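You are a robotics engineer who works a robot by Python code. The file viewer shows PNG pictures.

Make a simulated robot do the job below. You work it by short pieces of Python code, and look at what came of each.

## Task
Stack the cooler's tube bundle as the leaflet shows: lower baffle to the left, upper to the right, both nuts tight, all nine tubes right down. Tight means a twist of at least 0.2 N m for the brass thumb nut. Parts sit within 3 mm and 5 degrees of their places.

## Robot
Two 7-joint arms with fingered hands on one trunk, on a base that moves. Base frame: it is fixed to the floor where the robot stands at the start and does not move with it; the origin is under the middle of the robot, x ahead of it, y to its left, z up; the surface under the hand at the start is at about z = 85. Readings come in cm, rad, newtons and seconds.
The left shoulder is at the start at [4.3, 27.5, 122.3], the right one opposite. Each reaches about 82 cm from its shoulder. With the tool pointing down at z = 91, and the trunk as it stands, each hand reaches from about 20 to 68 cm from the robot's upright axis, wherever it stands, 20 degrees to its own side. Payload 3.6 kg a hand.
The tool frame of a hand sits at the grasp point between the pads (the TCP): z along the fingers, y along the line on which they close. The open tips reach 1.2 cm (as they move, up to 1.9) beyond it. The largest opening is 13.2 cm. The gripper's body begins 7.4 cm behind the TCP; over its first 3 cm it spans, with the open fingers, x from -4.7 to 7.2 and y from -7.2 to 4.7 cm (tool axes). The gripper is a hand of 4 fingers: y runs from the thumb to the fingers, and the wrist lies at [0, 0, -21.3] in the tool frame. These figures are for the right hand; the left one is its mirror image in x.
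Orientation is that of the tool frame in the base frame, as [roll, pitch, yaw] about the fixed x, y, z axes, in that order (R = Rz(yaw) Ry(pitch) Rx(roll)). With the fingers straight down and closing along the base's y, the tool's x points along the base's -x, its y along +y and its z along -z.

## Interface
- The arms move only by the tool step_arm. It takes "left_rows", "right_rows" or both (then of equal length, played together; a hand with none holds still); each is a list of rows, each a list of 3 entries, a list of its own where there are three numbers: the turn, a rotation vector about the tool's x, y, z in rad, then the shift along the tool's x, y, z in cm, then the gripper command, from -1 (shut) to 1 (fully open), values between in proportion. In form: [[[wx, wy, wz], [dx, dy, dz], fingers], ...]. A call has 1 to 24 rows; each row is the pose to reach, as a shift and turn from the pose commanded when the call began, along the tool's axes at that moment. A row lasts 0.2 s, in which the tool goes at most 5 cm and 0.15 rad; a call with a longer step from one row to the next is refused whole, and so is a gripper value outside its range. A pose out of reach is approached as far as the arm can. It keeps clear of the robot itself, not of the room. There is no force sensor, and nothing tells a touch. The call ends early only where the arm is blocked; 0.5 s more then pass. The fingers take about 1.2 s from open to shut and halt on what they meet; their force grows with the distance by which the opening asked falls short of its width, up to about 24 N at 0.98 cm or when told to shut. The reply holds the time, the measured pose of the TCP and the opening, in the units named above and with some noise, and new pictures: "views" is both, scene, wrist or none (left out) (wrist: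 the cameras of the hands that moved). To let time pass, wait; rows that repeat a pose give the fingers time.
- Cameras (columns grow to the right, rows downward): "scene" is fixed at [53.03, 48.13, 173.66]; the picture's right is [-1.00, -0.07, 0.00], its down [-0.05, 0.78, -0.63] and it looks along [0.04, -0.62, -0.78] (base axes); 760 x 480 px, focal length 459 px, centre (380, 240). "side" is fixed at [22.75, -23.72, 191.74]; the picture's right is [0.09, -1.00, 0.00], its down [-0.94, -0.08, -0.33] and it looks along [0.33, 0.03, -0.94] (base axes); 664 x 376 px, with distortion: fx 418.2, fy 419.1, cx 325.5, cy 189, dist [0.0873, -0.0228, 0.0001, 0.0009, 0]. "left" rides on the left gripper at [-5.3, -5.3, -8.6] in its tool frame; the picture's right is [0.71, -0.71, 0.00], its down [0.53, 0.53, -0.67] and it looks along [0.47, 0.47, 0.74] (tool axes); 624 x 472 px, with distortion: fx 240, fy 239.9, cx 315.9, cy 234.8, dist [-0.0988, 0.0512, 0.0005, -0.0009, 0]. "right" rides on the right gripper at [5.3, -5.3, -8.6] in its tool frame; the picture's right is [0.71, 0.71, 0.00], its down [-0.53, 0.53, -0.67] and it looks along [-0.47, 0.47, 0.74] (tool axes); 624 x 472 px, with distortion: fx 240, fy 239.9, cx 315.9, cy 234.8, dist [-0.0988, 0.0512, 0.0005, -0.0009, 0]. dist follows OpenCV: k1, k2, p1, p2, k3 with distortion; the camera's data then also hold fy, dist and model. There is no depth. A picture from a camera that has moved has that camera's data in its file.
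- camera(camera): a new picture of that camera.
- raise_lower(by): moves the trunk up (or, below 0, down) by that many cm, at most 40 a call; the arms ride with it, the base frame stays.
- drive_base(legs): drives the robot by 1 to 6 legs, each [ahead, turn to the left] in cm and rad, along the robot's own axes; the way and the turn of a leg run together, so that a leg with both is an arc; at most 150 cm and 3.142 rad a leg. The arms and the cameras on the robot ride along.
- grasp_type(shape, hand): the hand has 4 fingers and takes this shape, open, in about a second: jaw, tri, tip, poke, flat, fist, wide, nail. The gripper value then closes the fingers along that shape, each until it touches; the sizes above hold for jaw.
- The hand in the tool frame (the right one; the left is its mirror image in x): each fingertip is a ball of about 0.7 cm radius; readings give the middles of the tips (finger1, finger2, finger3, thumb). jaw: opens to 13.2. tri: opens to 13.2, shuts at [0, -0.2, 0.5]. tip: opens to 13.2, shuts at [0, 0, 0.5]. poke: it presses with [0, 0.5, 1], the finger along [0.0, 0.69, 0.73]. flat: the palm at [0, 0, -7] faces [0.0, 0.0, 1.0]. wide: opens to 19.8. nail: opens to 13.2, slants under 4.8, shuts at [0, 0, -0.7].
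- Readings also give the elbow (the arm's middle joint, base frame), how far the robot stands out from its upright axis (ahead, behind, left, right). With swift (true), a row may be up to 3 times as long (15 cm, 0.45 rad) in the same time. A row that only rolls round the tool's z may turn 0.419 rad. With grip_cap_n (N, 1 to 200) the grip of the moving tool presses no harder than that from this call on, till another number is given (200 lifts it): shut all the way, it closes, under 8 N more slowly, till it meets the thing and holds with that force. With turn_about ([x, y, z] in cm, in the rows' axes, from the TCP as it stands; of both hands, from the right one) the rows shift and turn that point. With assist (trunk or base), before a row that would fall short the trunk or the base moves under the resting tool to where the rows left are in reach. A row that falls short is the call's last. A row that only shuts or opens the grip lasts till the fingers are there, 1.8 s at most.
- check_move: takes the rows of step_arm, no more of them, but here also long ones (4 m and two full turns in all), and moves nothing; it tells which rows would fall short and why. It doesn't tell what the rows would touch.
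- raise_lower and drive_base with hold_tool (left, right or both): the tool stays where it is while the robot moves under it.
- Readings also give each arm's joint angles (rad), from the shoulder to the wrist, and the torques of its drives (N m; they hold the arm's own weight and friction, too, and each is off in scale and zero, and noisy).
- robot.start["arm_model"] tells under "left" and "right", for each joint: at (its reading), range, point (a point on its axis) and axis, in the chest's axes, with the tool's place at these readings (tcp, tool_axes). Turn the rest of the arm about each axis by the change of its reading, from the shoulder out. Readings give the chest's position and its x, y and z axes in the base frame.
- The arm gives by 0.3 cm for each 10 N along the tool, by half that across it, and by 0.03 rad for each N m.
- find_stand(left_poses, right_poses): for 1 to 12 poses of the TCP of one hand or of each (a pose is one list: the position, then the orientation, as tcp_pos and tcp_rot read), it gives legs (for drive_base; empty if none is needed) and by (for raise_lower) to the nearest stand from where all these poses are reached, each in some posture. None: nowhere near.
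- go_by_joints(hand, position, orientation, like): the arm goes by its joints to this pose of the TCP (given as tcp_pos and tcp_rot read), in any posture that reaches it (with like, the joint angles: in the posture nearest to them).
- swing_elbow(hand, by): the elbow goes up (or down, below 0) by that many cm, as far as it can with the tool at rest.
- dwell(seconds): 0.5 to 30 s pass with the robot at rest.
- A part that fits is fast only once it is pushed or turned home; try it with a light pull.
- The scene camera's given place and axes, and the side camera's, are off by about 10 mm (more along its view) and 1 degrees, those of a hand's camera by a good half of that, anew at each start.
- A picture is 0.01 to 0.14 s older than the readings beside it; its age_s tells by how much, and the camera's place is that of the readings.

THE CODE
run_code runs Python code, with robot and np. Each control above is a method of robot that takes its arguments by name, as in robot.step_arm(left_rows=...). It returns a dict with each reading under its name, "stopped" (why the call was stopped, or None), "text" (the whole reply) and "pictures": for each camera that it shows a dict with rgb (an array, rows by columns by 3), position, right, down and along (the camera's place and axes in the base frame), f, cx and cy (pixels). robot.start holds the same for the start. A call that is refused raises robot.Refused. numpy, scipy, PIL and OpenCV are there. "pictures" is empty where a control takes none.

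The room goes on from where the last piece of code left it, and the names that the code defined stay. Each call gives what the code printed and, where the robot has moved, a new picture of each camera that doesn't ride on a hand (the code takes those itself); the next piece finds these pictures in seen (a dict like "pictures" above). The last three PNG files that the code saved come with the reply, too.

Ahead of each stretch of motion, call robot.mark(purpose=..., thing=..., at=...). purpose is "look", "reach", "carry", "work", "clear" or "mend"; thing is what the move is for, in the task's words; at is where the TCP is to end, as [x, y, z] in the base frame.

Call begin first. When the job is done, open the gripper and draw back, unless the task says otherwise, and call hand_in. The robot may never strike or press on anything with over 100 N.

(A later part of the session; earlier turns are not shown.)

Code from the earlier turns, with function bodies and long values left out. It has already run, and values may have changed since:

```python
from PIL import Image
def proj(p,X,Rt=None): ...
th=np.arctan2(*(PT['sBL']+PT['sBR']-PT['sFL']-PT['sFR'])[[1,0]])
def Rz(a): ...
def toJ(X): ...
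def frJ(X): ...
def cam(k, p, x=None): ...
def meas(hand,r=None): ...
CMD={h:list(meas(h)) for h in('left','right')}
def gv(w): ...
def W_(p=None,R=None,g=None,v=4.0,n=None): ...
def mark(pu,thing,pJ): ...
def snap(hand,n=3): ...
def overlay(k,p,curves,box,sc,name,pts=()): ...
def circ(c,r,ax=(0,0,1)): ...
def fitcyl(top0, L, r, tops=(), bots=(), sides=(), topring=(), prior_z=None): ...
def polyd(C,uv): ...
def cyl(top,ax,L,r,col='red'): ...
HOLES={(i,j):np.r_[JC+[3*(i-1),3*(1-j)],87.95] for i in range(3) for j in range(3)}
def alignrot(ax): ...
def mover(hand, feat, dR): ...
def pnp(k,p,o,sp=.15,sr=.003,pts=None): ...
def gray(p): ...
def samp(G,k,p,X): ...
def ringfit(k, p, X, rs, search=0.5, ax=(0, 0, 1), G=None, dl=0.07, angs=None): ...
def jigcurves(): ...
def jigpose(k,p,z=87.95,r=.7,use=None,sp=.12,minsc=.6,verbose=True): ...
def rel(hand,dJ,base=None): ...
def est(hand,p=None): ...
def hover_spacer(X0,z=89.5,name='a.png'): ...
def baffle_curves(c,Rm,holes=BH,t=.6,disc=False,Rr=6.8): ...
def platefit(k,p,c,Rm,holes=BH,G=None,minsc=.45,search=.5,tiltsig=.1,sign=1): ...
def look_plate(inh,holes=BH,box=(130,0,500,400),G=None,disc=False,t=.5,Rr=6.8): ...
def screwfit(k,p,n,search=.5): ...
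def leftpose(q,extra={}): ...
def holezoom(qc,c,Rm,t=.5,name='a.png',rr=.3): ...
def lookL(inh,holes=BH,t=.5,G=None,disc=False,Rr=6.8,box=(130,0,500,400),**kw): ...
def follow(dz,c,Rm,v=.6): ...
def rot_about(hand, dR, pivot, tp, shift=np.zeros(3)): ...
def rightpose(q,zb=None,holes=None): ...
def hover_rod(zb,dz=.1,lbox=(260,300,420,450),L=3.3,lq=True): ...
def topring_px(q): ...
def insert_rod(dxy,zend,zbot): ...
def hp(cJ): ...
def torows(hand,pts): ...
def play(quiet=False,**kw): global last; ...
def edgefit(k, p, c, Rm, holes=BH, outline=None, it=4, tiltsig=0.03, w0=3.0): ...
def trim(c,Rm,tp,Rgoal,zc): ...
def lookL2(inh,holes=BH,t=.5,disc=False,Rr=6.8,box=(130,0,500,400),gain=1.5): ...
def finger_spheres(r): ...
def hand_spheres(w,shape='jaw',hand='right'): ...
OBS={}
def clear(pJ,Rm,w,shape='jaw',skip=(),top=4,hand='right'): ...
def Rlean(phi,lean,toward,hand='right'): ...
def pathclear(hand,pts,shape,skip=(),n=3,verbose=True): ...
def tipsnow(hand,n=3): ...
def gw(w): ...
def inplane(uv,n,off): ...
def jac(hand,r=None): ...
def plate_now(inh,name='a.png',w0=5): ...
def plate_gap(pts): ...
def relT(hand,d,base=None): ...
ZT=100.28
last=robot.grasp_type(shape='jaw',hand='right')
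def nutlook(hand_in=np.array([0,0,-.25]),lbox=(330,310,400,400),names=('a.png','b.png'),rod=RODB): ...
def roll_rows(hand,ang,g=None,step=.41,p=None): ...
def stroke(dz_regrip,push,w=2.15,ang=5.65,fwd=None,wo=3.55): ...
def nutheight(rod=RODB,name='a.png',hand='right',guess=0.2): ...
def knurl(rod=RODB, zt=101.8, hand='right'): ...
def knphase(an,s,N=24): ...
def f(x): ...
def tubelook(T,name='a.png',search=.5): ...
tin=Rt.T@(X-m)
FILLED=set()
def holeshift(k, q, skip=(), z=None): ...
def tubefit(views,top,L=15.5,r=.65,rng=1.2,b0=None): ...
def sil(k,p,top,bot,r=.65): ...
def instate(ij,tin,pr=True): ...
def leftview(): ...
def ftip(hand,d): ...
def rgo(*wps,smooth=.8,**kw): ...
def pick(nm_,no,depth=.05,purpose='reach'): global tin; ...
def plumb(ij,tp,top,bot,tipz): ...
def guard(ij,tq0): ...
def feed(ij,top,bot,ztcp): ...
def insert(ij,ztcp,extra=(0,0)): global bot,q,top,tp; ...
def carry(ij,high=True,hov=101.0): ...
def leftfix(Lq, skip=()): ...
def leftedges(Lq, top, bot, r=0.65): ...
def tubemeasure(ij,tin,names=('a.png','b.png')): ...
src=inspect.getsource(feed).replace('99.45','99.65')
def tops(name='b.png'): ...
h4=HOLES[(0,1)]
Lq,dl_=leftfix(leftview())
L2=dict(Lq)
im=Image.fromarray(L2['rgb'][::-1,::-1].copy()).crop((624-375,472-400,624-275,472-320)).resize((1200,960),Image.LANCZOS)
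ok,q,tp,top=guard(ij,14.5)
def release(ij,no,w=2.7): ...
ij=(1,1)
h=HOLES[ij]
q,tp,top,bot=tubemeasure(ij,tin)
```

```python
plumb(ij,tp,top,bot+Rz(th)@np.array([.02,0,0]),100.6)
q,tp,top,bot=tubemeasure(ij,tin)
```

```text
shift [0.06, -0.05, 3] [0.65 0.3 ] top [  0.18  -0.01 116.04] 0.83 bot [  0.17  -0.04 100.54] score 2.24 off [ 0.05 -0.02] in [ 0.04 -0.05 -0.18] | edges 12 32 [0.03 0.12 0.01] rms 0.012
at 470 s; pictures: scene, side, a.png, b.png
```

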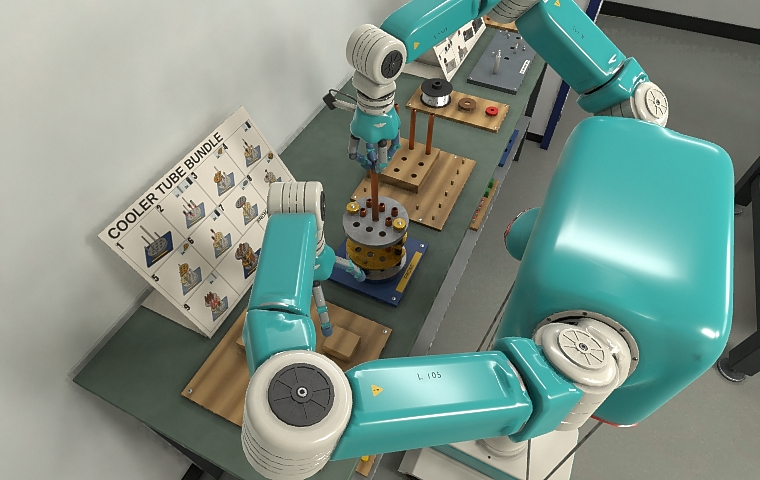

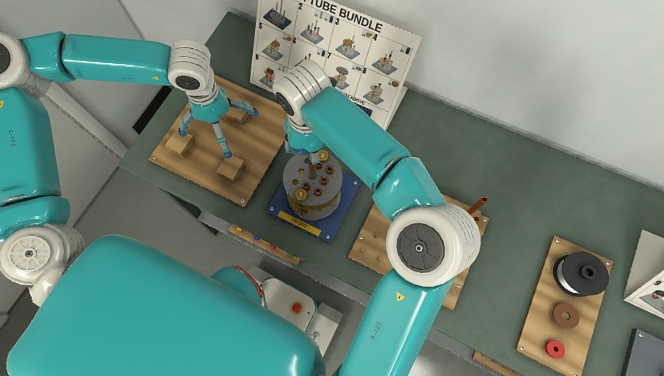

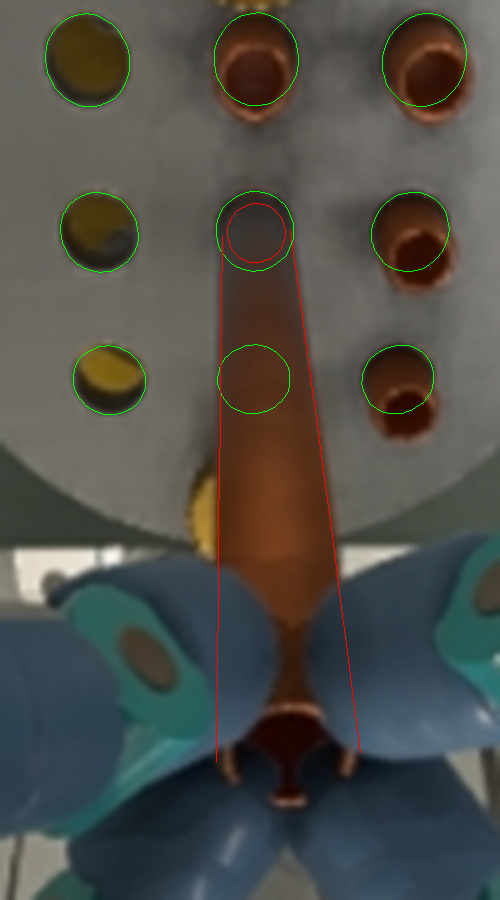

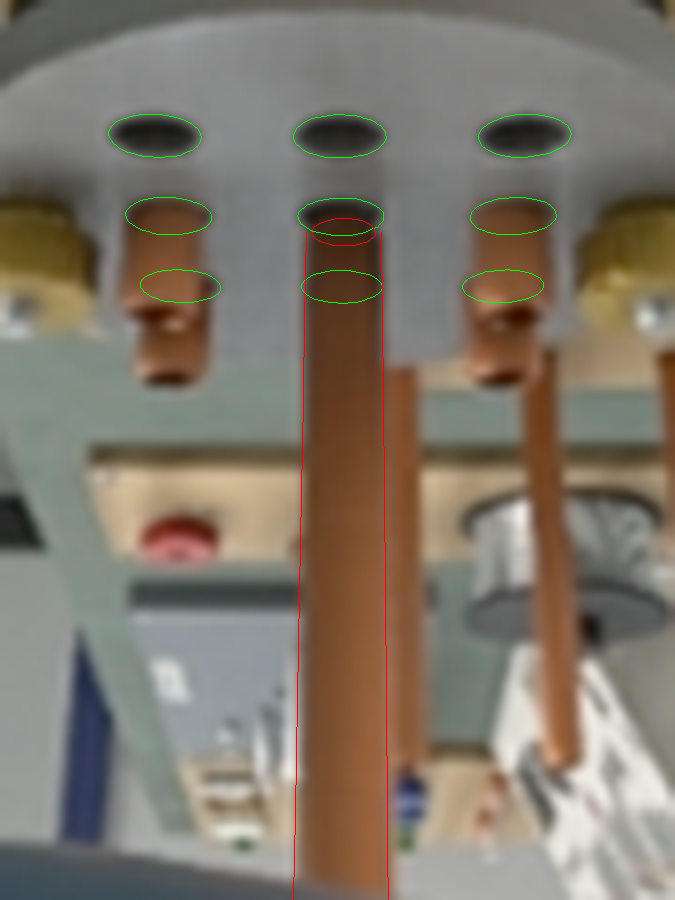

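```python
ok=feed(ij,top,bot,102.3); print(ok)
if ok: release(ij,6)
```

```text
top [  0.16  -0.02 115.19] off [0.04 0.  ] s 0.82 in [ 0.04 -0.03 -0.18] shift [0.0, -0.06, 3] err [ 0.02  0.12 -0.03] tq [13.17  5.52  4.26 -3.68 -0.01  0.   -0.03]
 top [  0.13  -0.04 110.43] off [ 0.01 -0.02] s 0.82 in [ 0.02 -0.03 -0.18] shift [0.07, -0.06, 3] err [0.12 0.11 0.09] tq [13.84  5.58  4.42 -3.46  0.    0.03 -0.02]
 top [  0.07  -0.   106.43] off [-0.05  0.02] s 0.80 in [ 0.03 -0.02 -0.18] shift [0.06, -0.18, 2] err [ 0.06 -0.03  0.01] tq [13.34  5.1   4.29 -3.54 -0.1   0.15 -0.07]
 top [  0.11  -0.02 103.91] off [-0.01  0.  ] s 0.82 in [ 0.02 -0.04 -0.18] shift [0.03, -0.11, 2] err [ 0.02  0.04 -0.05] tq [13.85  5.99  4.19 -3.51 -0.21 -0.01 -0.01]
 top [  0.14  -0.08 102.53] off [ 0.02 -0.06] s 0.82 in [ 0.02 -0.02 -0.18] shift [0.03, -0.08, 1] err [0.09 0.04 0.02] tq [14.33  5.72  4.33 -3.78 -0.26  0.09 -0.02]
tip z 87.03 clear [(0.42, 'p02', 'f+y'), (0.5, 'p22', 'f+x')]
True
[(101.95, [0.03, -0.03], np.float64(0.91)), (103.45, [0.01, -0.07], np.float64(0.47))] 2.69 [[1.67, 0.0, 0.37], [0.05, 1.76, 0.24], [-1.66, -0.05, 0.39], [-0.01, -1.7, 0.42]]
at 479 s; pictures: scene, side, a.png, b.png
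```

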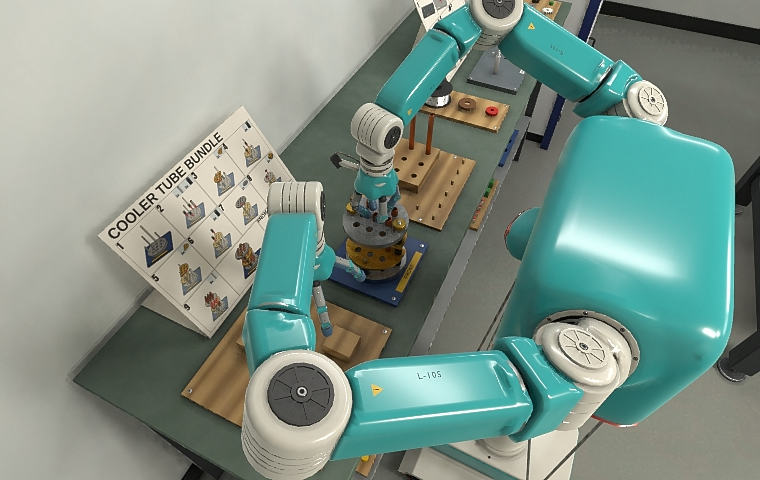

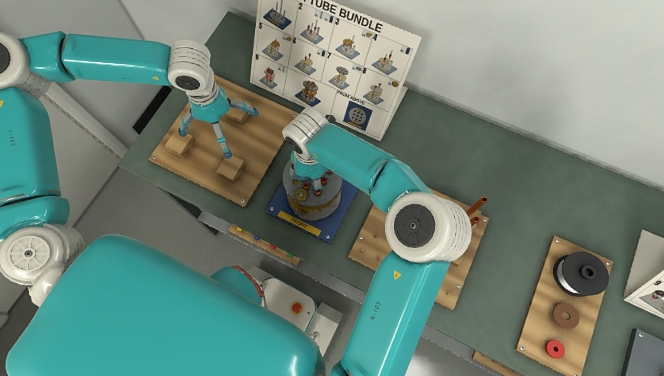

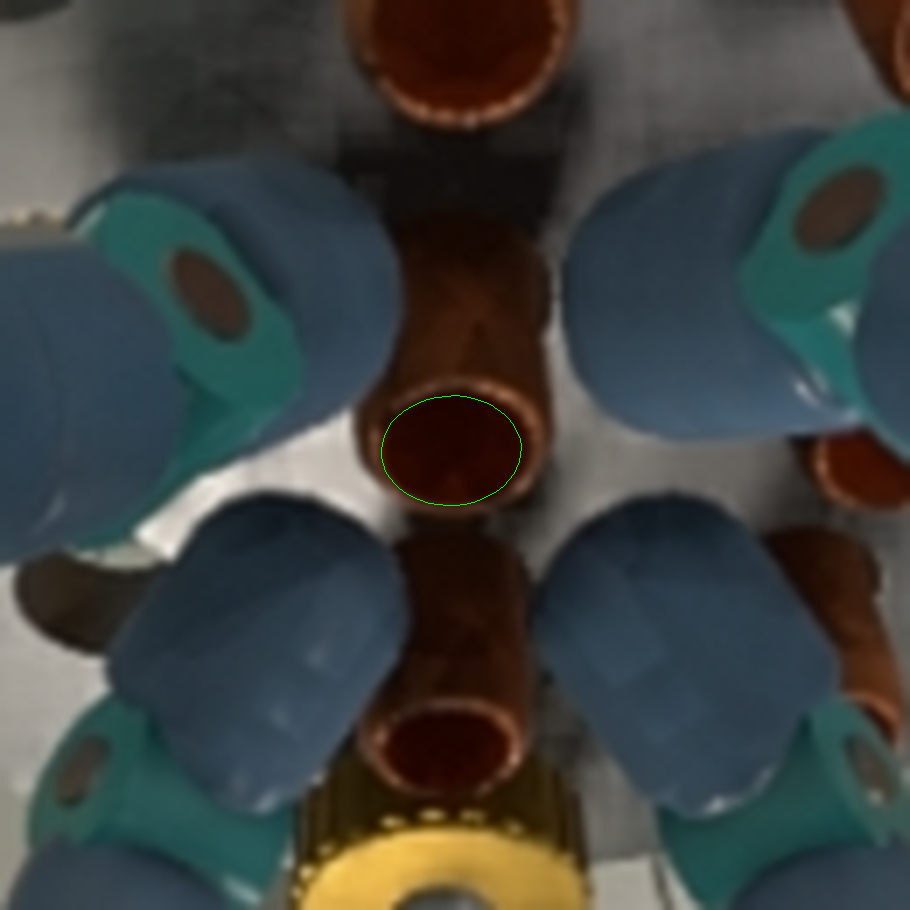

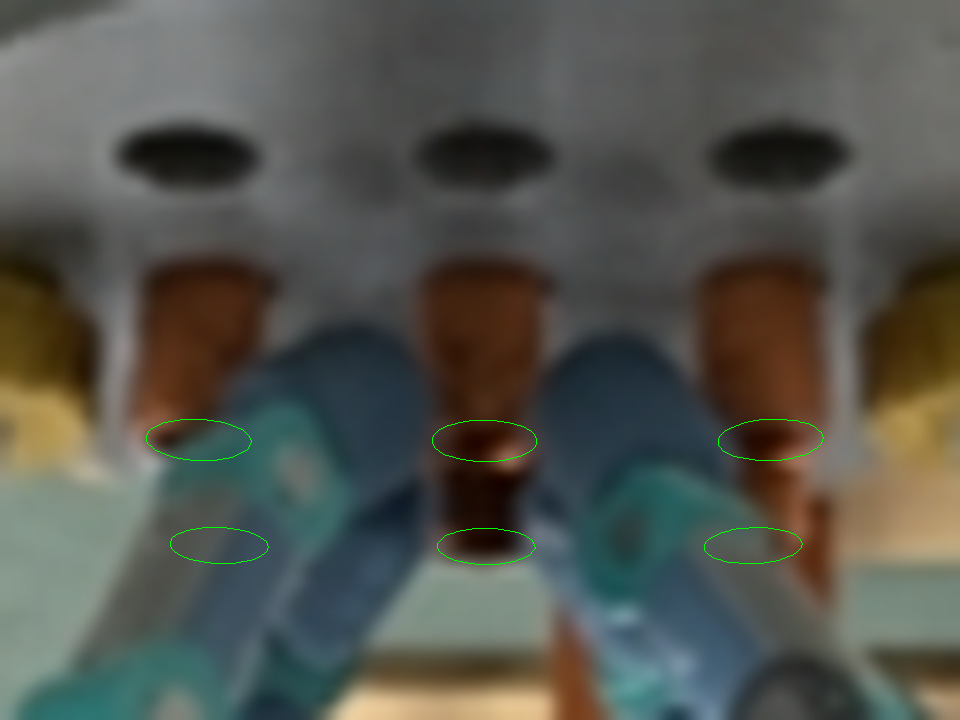

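```python
pick('t02',7,depth=.1)
print(tin); assert -.3<tin[2]<-.04
tops('l.png')
ij=(0,0); h=HOLES[ij]
mark('carry','tube 7 into the bundle',[h[0],h[1],102.85])
carry(ij,hov=101.1)
q,tp,top,bot=tubemeasure(ij,tin)
```

```text
right t 482.1 J [  2.35 -37.13 103.71] phi 0.1 err [ 0.06 -0.13  0.03] [ 0.02 -0.11  0.07] w 2.73 q [1.892, 1.379, -1.965, 1.763, -1.203, 1.244, -0.199] elb [-22. -50. 133.]
tube [  2.13 -37.01 101.75] 0.97 hand [  2.27 -37.05 103.6 ] tool [-0.13  0.07  1.85] [[1.95, 0.03, 0.51], [0.12, 2.03, 0.56], [-1.96, -0.06, 0.49], [0.02, -2.02, 0.54]]
right t 484.3 J [  2.12 -36.94 101.74] phi 0.1 err [-0.03  0.01  0.01] [-0.06 -0.19  0.07] w 1.91 q [1.857, 1.372, -1.974, 1.778, -1.23, 1.203, -0.183] elb [-22. -50. 133.]
tube [  2.06 -36.95 101.75] 0.73 hand [  2.08 -36.98 101.7 ] tool [-0.04 -0.01 -0.05] [[1.09, -0.02, 0.34], [-0.01, 0.95, 0.07], [-0.95, 0.02, 0.18], [0.02, -1.21, 0.25]]
[-0.04 -0.01 -0.05]
tube clearance (np.float64(0.82), 'stack')
right t 488.4 J [ -2.96   2.97 116.52] phi 0.1 err [-0.19  0.02 -0.11] [-0.1  -0.14  0.07] w 1.88 q [2.262, 0.49, -1.7, 1.435, -0.82, 1.386, 0.443] elb [-15. -23. 142.]
shift [0.06, -0.09, 2] [0.6 0.3] top [ -3.     3.07 116.55] 0.74 bot [ -3.04   3.07 101.05] score 2.28 off [-0.16  0.09] in [-0.01 -0.02 -0.05] | edges 15 29 [-0.07  0.22  0.01] rms 0.023
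at 488 s; pictures: scene, side, l.png, a.png, b.png
```

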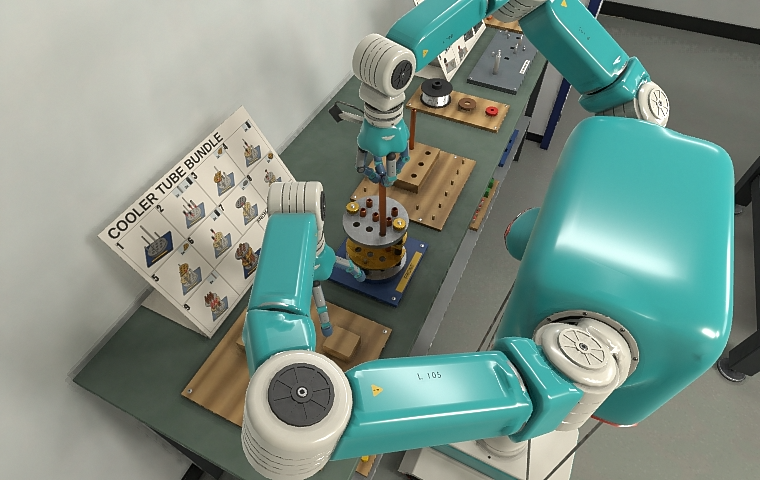

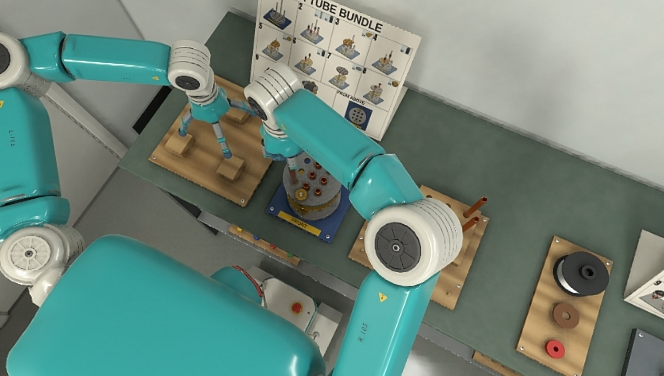

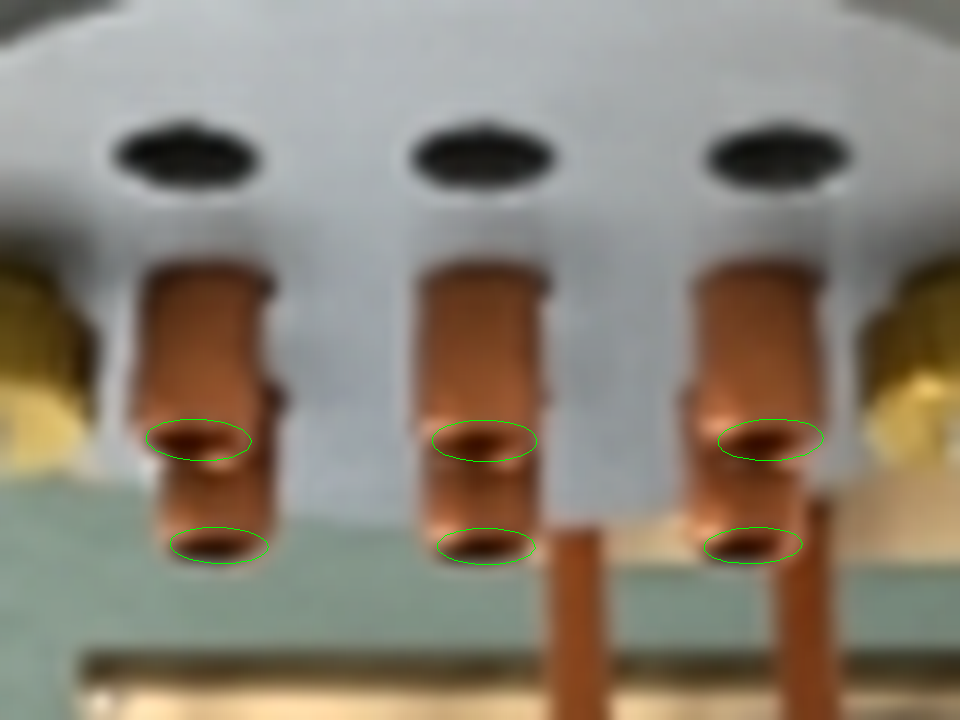

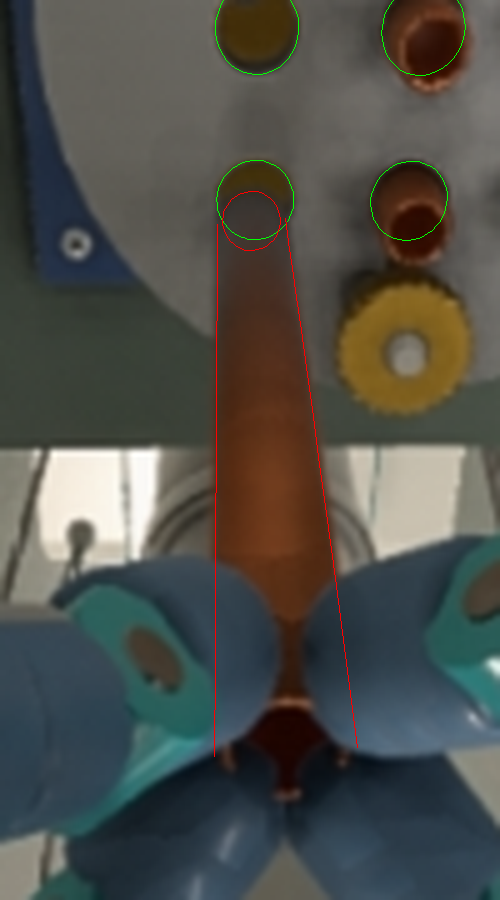

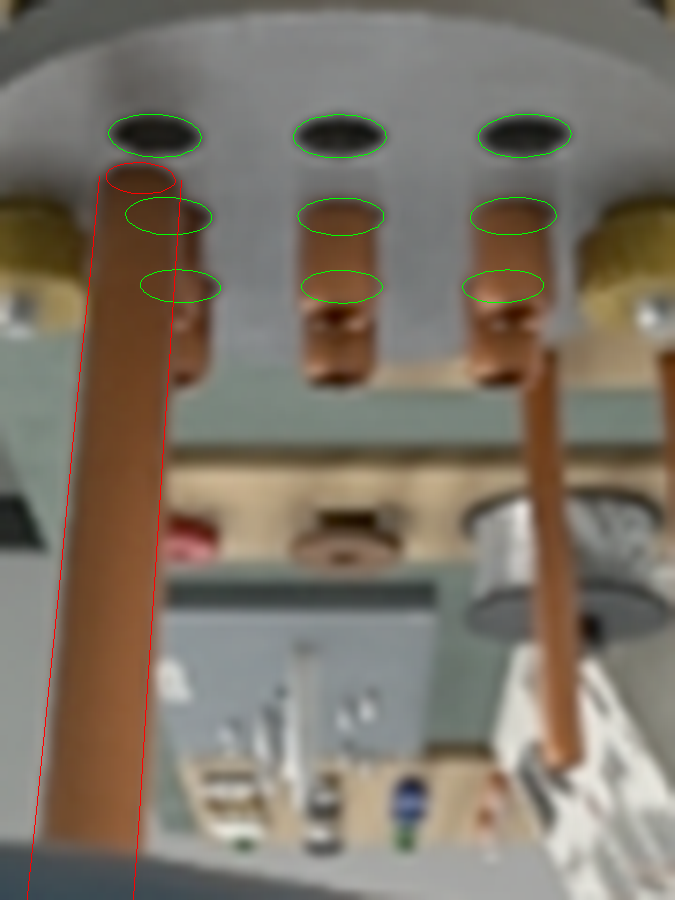

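```python
REF={}
def addrefs(q):
    for k in FILLED:
        X,s_=ringfit('right',q,frJ([HOLES[k][0],HOLES[k][1],101.95]),[(.47,1)],search=.25)
        if s_>.7 and k not in REF: REF[k]=X
    print({k:(toJ(X)-HOLES[k])[:2].round(2).tolist() for k,X in REF.items()})
addrefs(q)
def holeshift(k,q,skip=(),z=None):
    z=ZT if z is None else z; ds=[]; I=np.log(gray(q)+12)
    for ij_,h_ in HOLES.items():
        if ij_ in skip or (ij_ in FILLED and ij_ not in REF): continue
        X=REF[ij_] if ij_ in FILLED else frJ([h_[0],h_[1],z]); uv=proj(q,X,cam(k,q))[0]
        if not(12<uv[0]<612 and 12<uv[1]<460): continue
        if ij_ in FILLED:
            Y,s_=ringfit(k,q,X,[(.47,1)],search=.3,G=I)
            if s_>.75: ds.append(Y-X)
        else:
            Y,s_=ringfit(k,q,X,[(.75,1)],search=.4,dl=.12,G=I)
            if s_>.6: ds.append(Y-X)
    if not ds: return q,None
    d=np.median(ds,0); q2=dict(q); q2['position']=q['position']-d; return q2,(d@Rz(th)).round(2)[:2].tolist()+[len(ds)]
plumb(ij,tp,top,bot,100.6)
q,tp,top,bot=tubemeasure(ij,tin)
```

```text
{(0, 1): [-0.07, 0.04], (1, 2): [-0.03, 0.01], (2, 1): [-0.05, 0.05], (1, 1): [-0.05, 0.03], (0, 2): [-0.05, -0.02], (2, 2): [-0.04, 0.04]}
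shift [0.1, -0.16, 8] [0.6 0.3] top [ -2.85   3.03 116.17] 0.75 bot [ -2.82   3.05 100.67] score 2.41 off [0.06 0.07] in [-0.01 -0.02 -0.05] | edges 23 34 [-0.08  0.2   0.02] rms 0.071
at 489 s; pictures: scene, side, a.png, b.png
```

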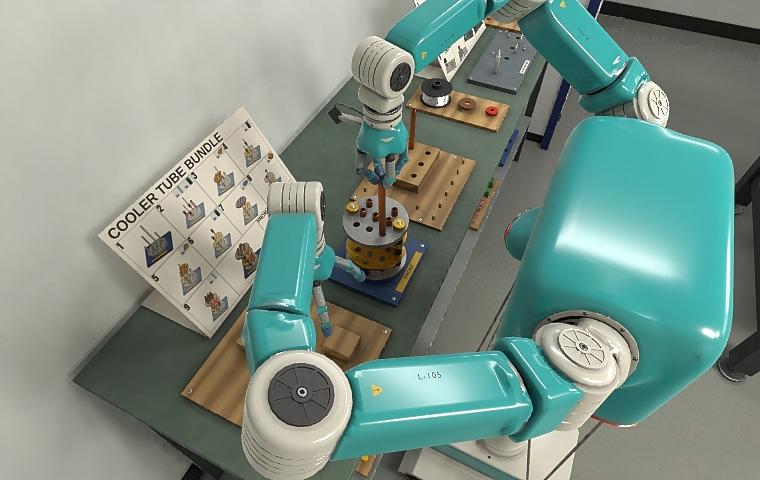

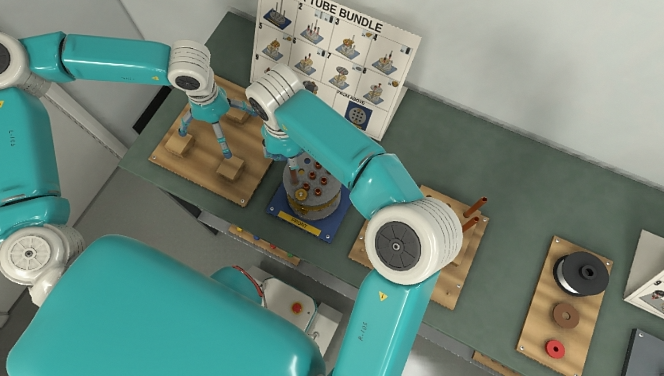

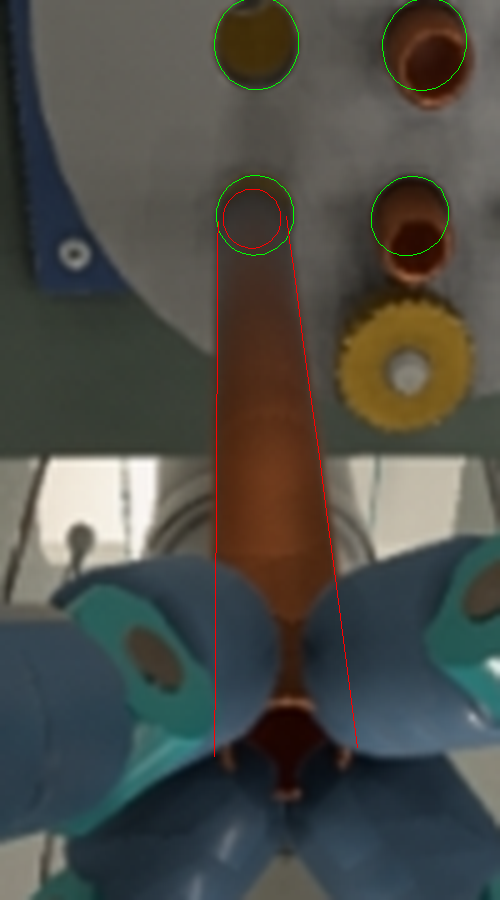

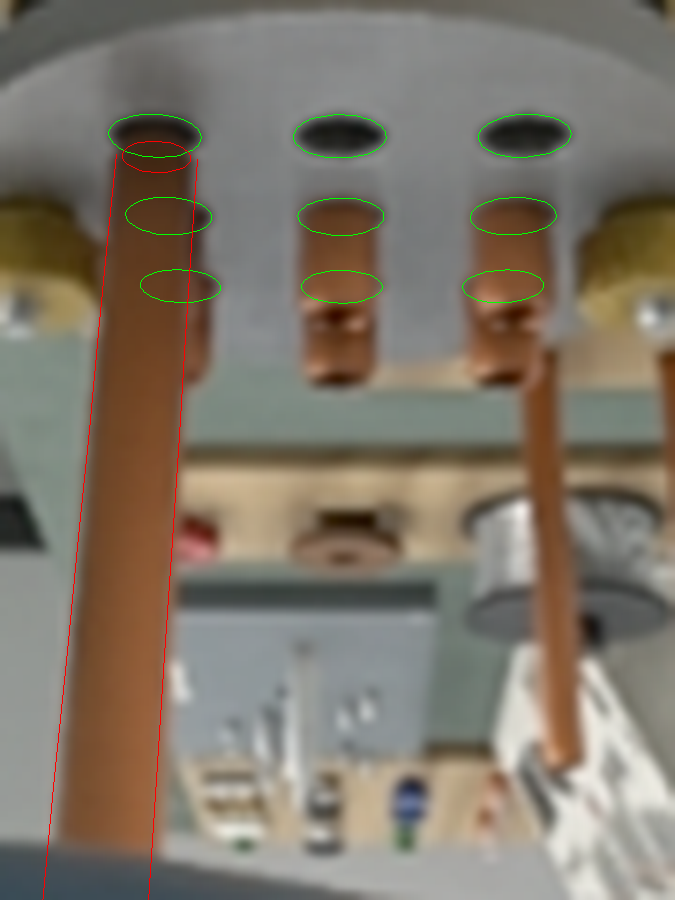

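```python
ok=feed(ij,top,bot+Rz(th)@np.array([-.03,0,0]),102.85); print(ok)
if ok: release(ij,7)
```

```text
top [ -2.79   2.94 115.19] off [ 0.09 -0.04] s 0.75 in [-0.02  0.01 -0.05] shift [0.04, -0.15, 8] err [0.01 0.01 0.06] tq [12.4   6.    4.01 -4.02 -0.02  0.01  0.  ]
 top [ -2.93   2.9  106.42] off [-0.05 -0.08] s 0.73 in [-0.03  0.01 -0.05] shift [0.07, -0.09, 7] err [ 0.03 -0.    0.1 ] tq [12.59  6.87  3.68 -3.2  -0.09 -0.04 -0.01]
 top [ -2.91   2.96 103.95] off [-0.03 -0.02] s 0.73 in [-0.03  0.02 -0.05] shift [0.08, -0.06, 6] err [-0.02  0.07  0.06] tq [13.42  6.3   4.   -3.57 -0.14 -0.04 -0.05]
 top [ -2.92   3.07 102.96] off [-0.04  0.09] s 0.70 in [-0.05  0.04 -0.05] shift [0.04, -0.1, 5] err [-0.09  0.09  0.05] tq [12.85  6.26  3.46 -3.87 -0.48 -0.27  0.01]
tip z 87.46 clear [(0.35, 'nutF', 'f+y'), (0.63, 'rodF', 'f+y')]
True
[(101.95, [-0.08, -0.03], np.float64(0.95)), (103.45, [-0.13, 0.02], np.float64(0.02))] 2.64 [[1.86, 0.05, 0.54], [-0.04, 1.94, 0.48], [-1.92, -0.07, 0.47], [-0.01, -1.97, 0.43]]
at 497 s; pictures: scene, side, a.png, b.png
```

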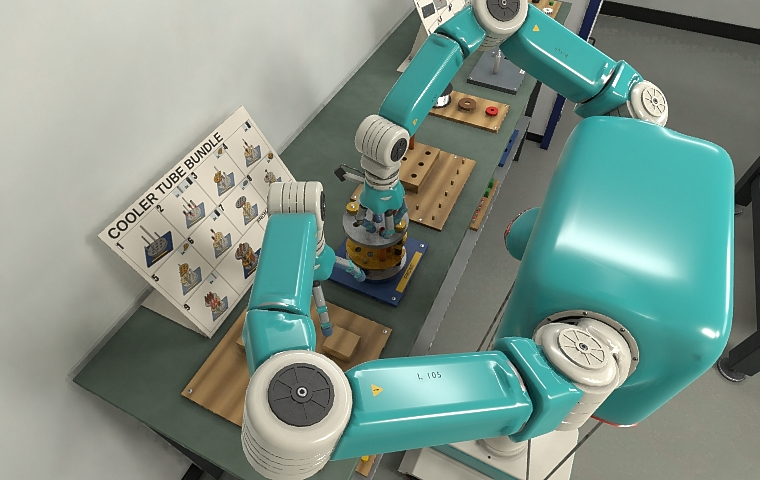

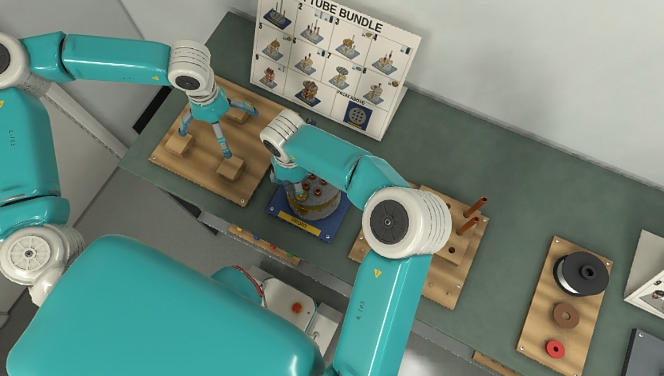

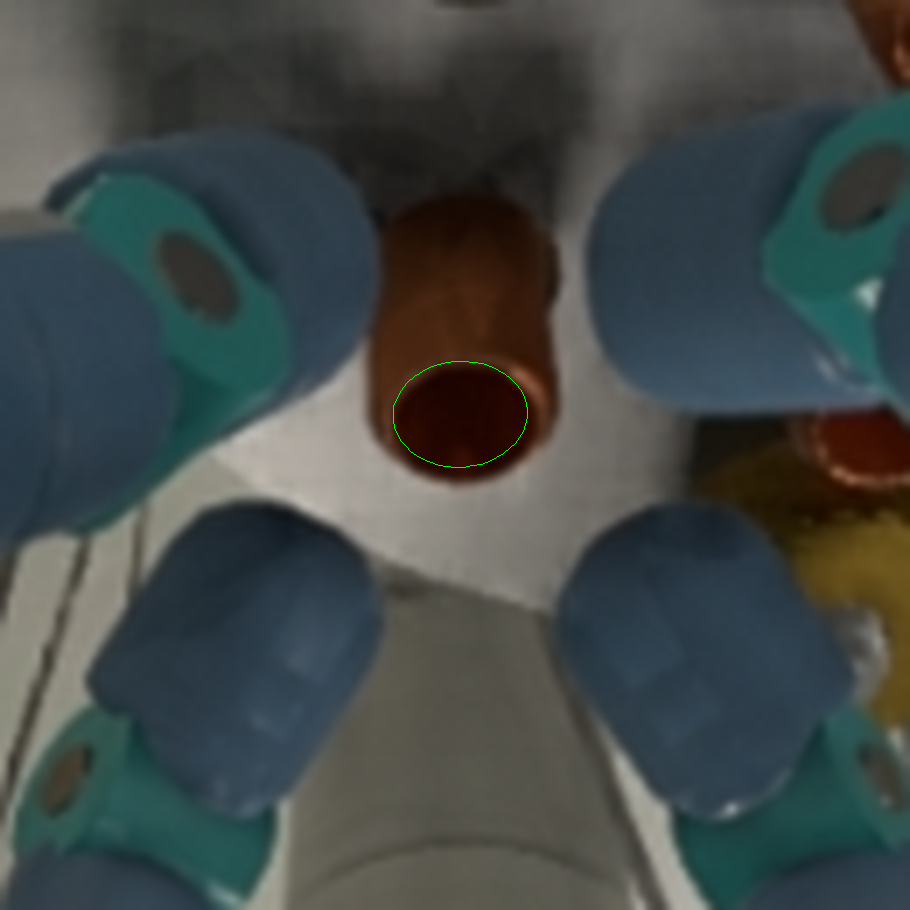

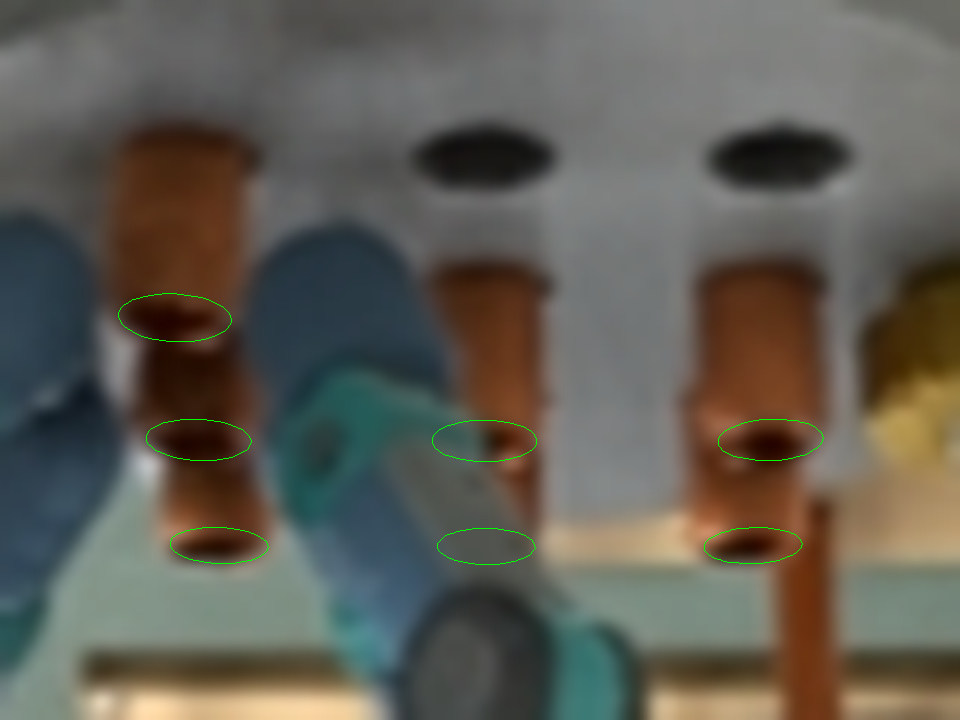

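```python
pick('t12',8,depth=.25)
print(tin); assert -.45<tin[2]<-.08
ij=(1,0); h=HOLES[ij]
mark('carry','tube 8 into the bundle',[h[0],h[1],102.2])
carry(ij,hov=101.1)
q,tp,top,bot=tubemeasure(ij,tin)
```

```text
right t 500.2 J [  7.28 -36.94 103.76] phi 0.1 err [0.03 0.06 0.08] [ 0.02 -0.11  0.07] w 2.75 q [1.902, 1.23, -2.026, 1.532, -1.103, 1.232, -0.318] elb [-19. -47. 133.]
tube [  7.28 -37.1  101.75] 0.95 hand [  7.16 -37.05 103.64] tool [ 0.12 -0.06  1.89] [[1.95, 0.0, 0.43], [0.01, 1.98, 0.57], [-2.02, 0.04, 0.54], [0.09, -2.03, 0.49]]
right t 502.9 J [  7.32 -37.01 101.56] phi 0.1 err [-0.06  0.03  0.02] [-0.06 -0.19  0.07] w 1.73 q [1.861, 1.215, -2.03, 1.532, -1.121, 1.187, -0.311] elb [-18. -47. 132.]
tube [  7.14 -37.17 101.75] 0.93 hand [  7.27 -37.02 101.48] tool [ 0.02  0.19 -0.27] [[1.2, -0.01, 0.31], [-0.02, 0.94, 0.35], [-0.96, -0.03, 0.21], [-0.02, -0.94, 0.28]]
[ 0.02  0.19 -0.27]
tube clearance (np.float64(0.82), 'stack')
right t 507.2 J [  0.43   3.21 116.5 ] phi 0.1 err [0.11 0.08 0.09] [-0.1  -0.14  0.07] w 1.76 q [2.262, 0.429, -1.778, 1.279, -0.771, 1.4, 0.321] elb [-15. -21. 141.]
shift [-0.03, -0.14, 7] [0.6 0.3] top [  0.26   3.16 116.71] 0.96 bot [  0.1    3.35 101.21] score 2.71 off [-0.02  0.37] in [ 0.03  0.16 -0.27] | edges 33 35 [-0.04  0.16  0.  ] rms 0.020
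at 507 s; pictures: scene, side, c.png, a.png, b.png
```

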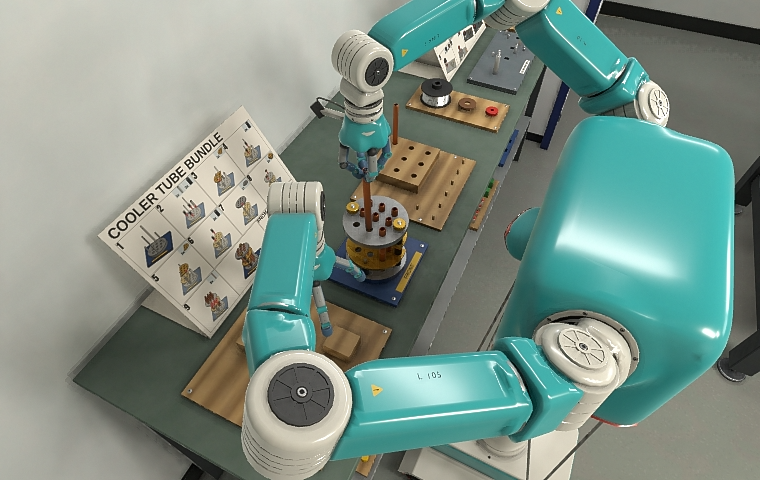

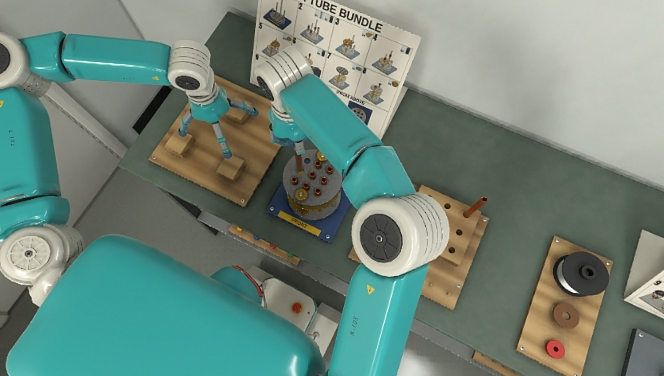

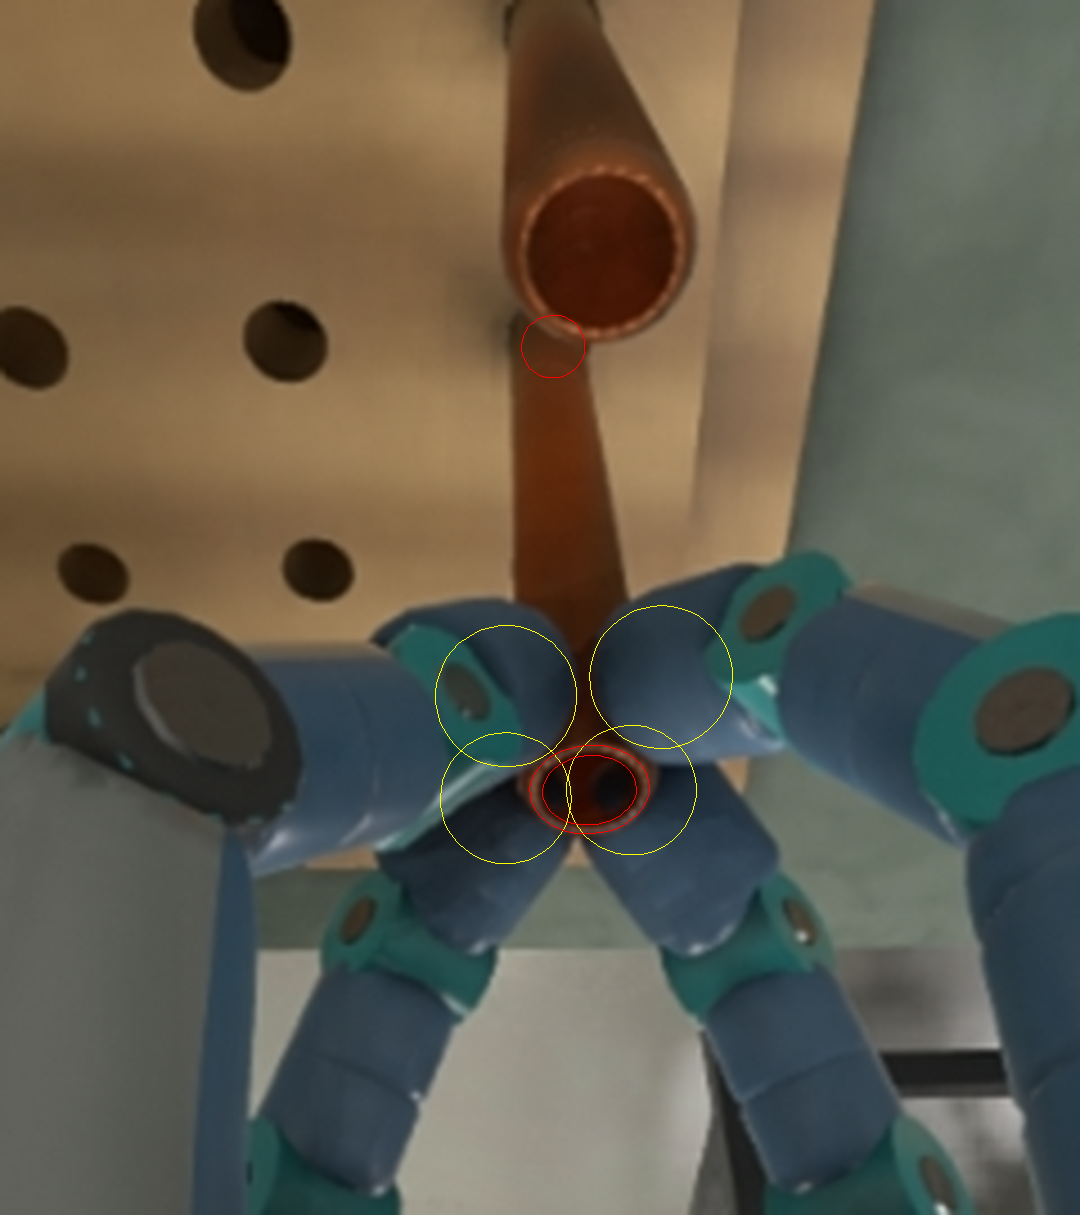

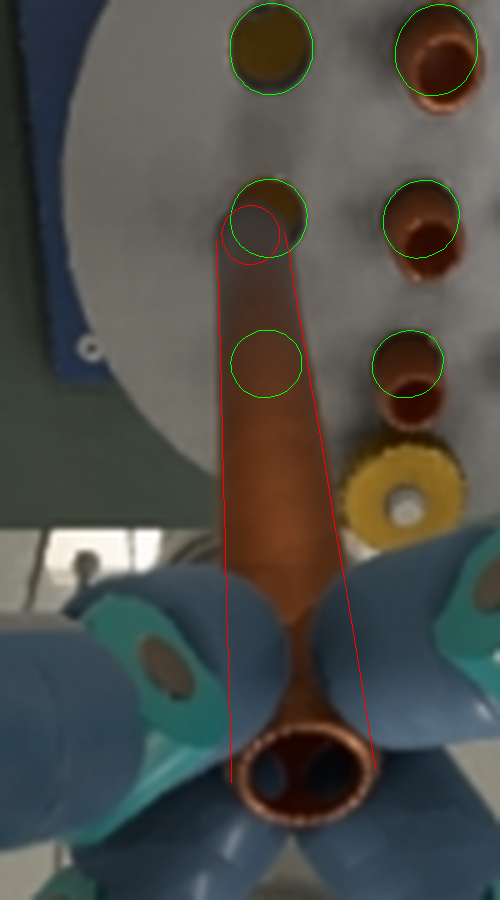

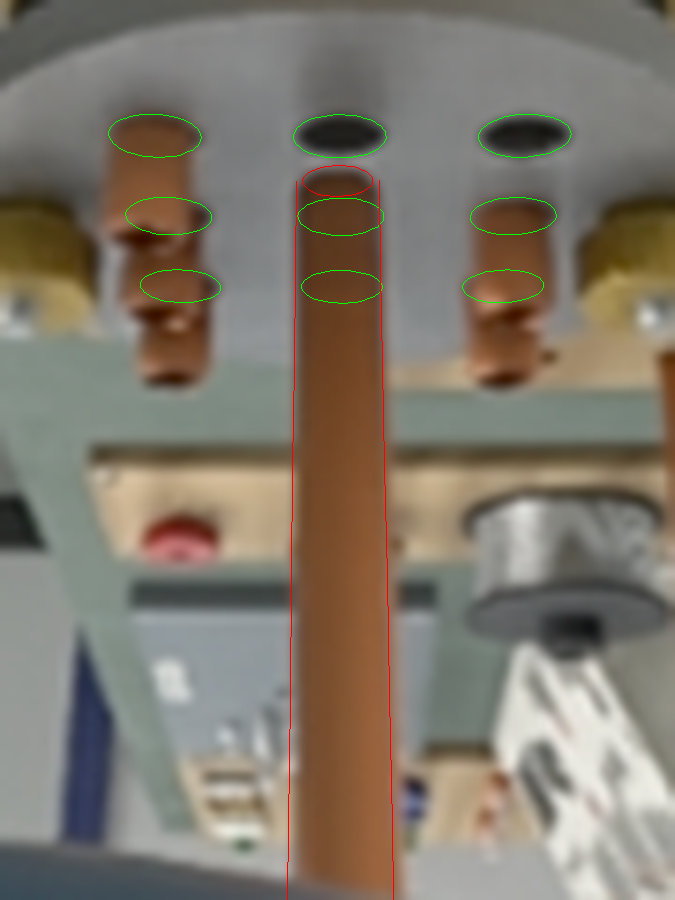

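```python
addrefs(q)
plumb(ij,tp,top,bot,100.6)
q,tp,top,bot=tubemeasure(ij,tin,names=('c.png','l.png'))
if np.linalg.norm((toJ(bot)-h)[:2])<.13:
    ok=feed(ij,top,bot,102.2); print(ok)
    if ok: release(ij,8)
```

```text
{(0, 1): [-0.07, 0.04], (1, 2): [-0.03, 0.01], (2, 1): [-0.05, 0.05], (1, 1): [-0.05, 0.03], (0, 2): [-0.05, -0.02], (2, 2): [-0.04, 0.04]}
shift [0.08, -0.12, 7] [0.55 0.3 ] top [ -0.01   2.95 116.03] 0.96 bot [ -0.08   3.01 100.53] score 2.63 off [-0.2   0.03] in [ 0.03  0.16 -0.27] | edges 32 33 [-0.05  0.24  0.04] rms 0.052
at 508 s; pictures: scene, side, c.png, l.png
```

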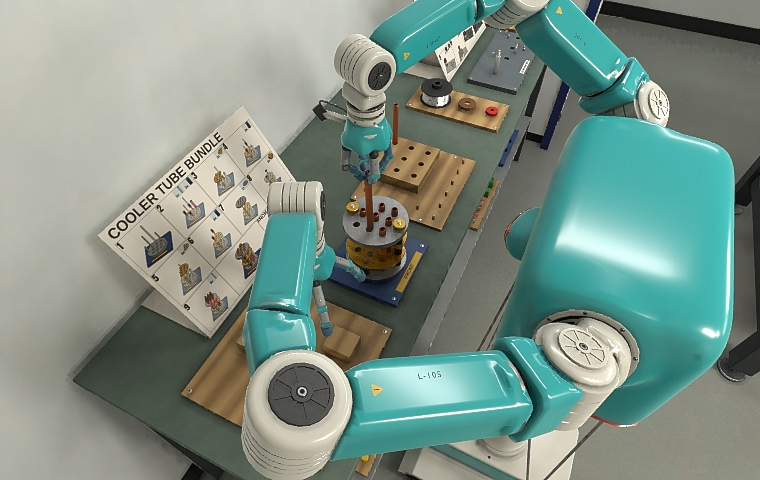

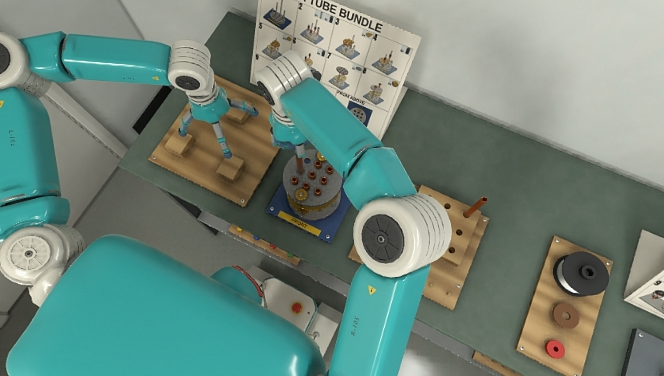

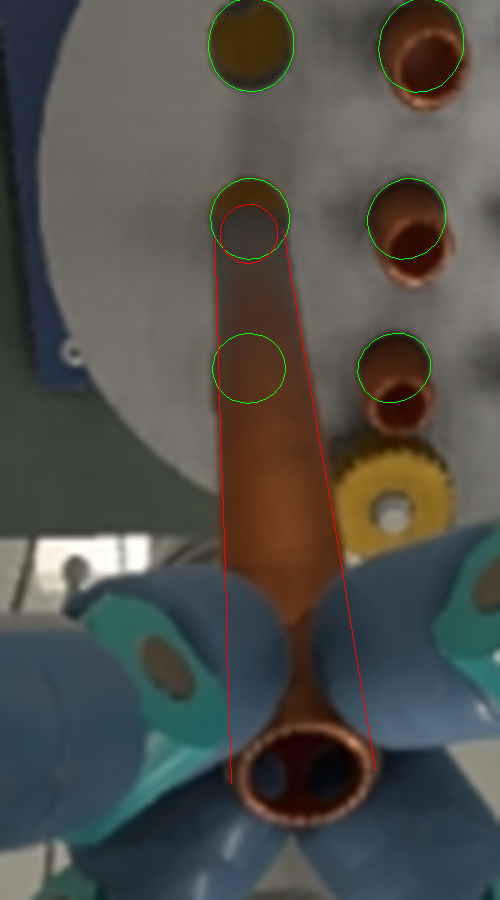

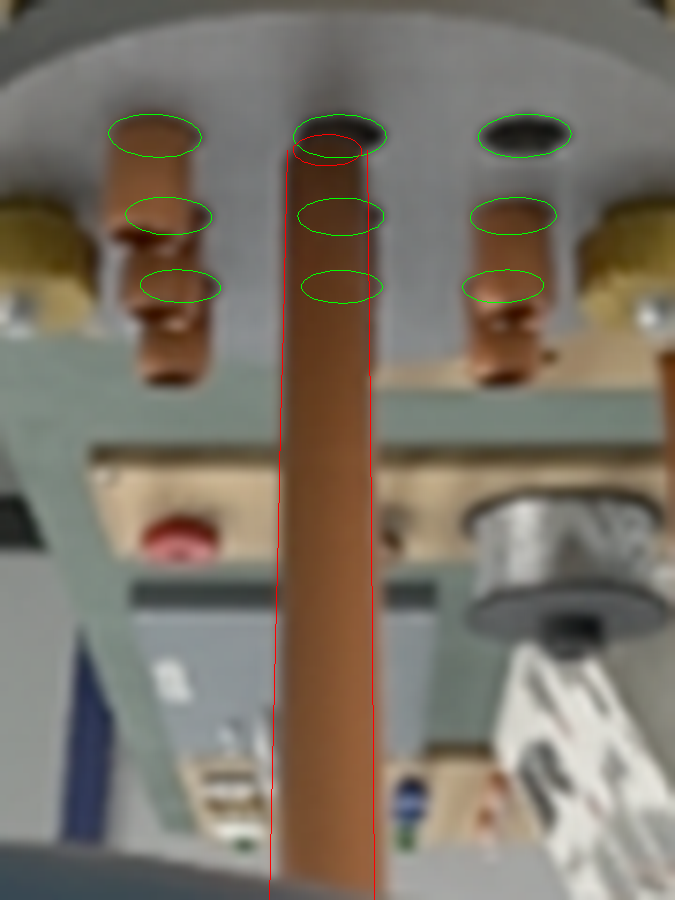

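```python
exec(src.replace("100.4-tip]),v=.5)","100.47-tip]),v=.5,n=1.3)"))
ok=feed(ij,top,bot+Rz(th)@np.array([.02,0,0]),102.2); print(ok)
if ok: release(ij,8)
```

```text
top [  0.09   2.99 115.06] off [-0.03  0.01] s 0.96 in [ 0.02  0.16 -0.27] shift [0.09, -0.11, 7] err [ 0.08  0.23 -0.13] tq [13.39  6.87  3.47 -3.98 -0.01  0.03 -0.04]
 top [  0.12   2.98 106.55] off [-0.  0.] s 0.93 in [ 0.03  0.17 -0.27] shift [0.06, -0.14, 4] err [-0.05  0.07  0.06] tq [14.02  6.41  3.67 -3.77 -0.08  0.    0.01]
 top [  0.08   3.01 103.99] off [-0.04  0.03] s 0.90 in [ 0.02  0.18 -0.27] shift [0.15, -0.1, 3] err [0.09 0.29 0.04] tq [13.74  7.13  3.39 -4.54 -0.39 -0.05 -0.04]
 top [ -0.14   2.8  102.93] off [-0.26 -0.18] s 0.91 in [-0.03  0.26 -0.27] shift [0.26, 0.03, 3] err [-0.09  0.19  0.8 ] tq [ 7.99  3.94 -0.29 -1.51 -0.54 -0.31  0.01]
CAUGHT? dz 0.80 slip 0.08 dq 5.81
tip z 87.43 clear [(0.71, 'p01', 'f+y'), (0.73, 'p00', 'f-x')]
False
at 515 s; pictures: scene, side, a.png
```

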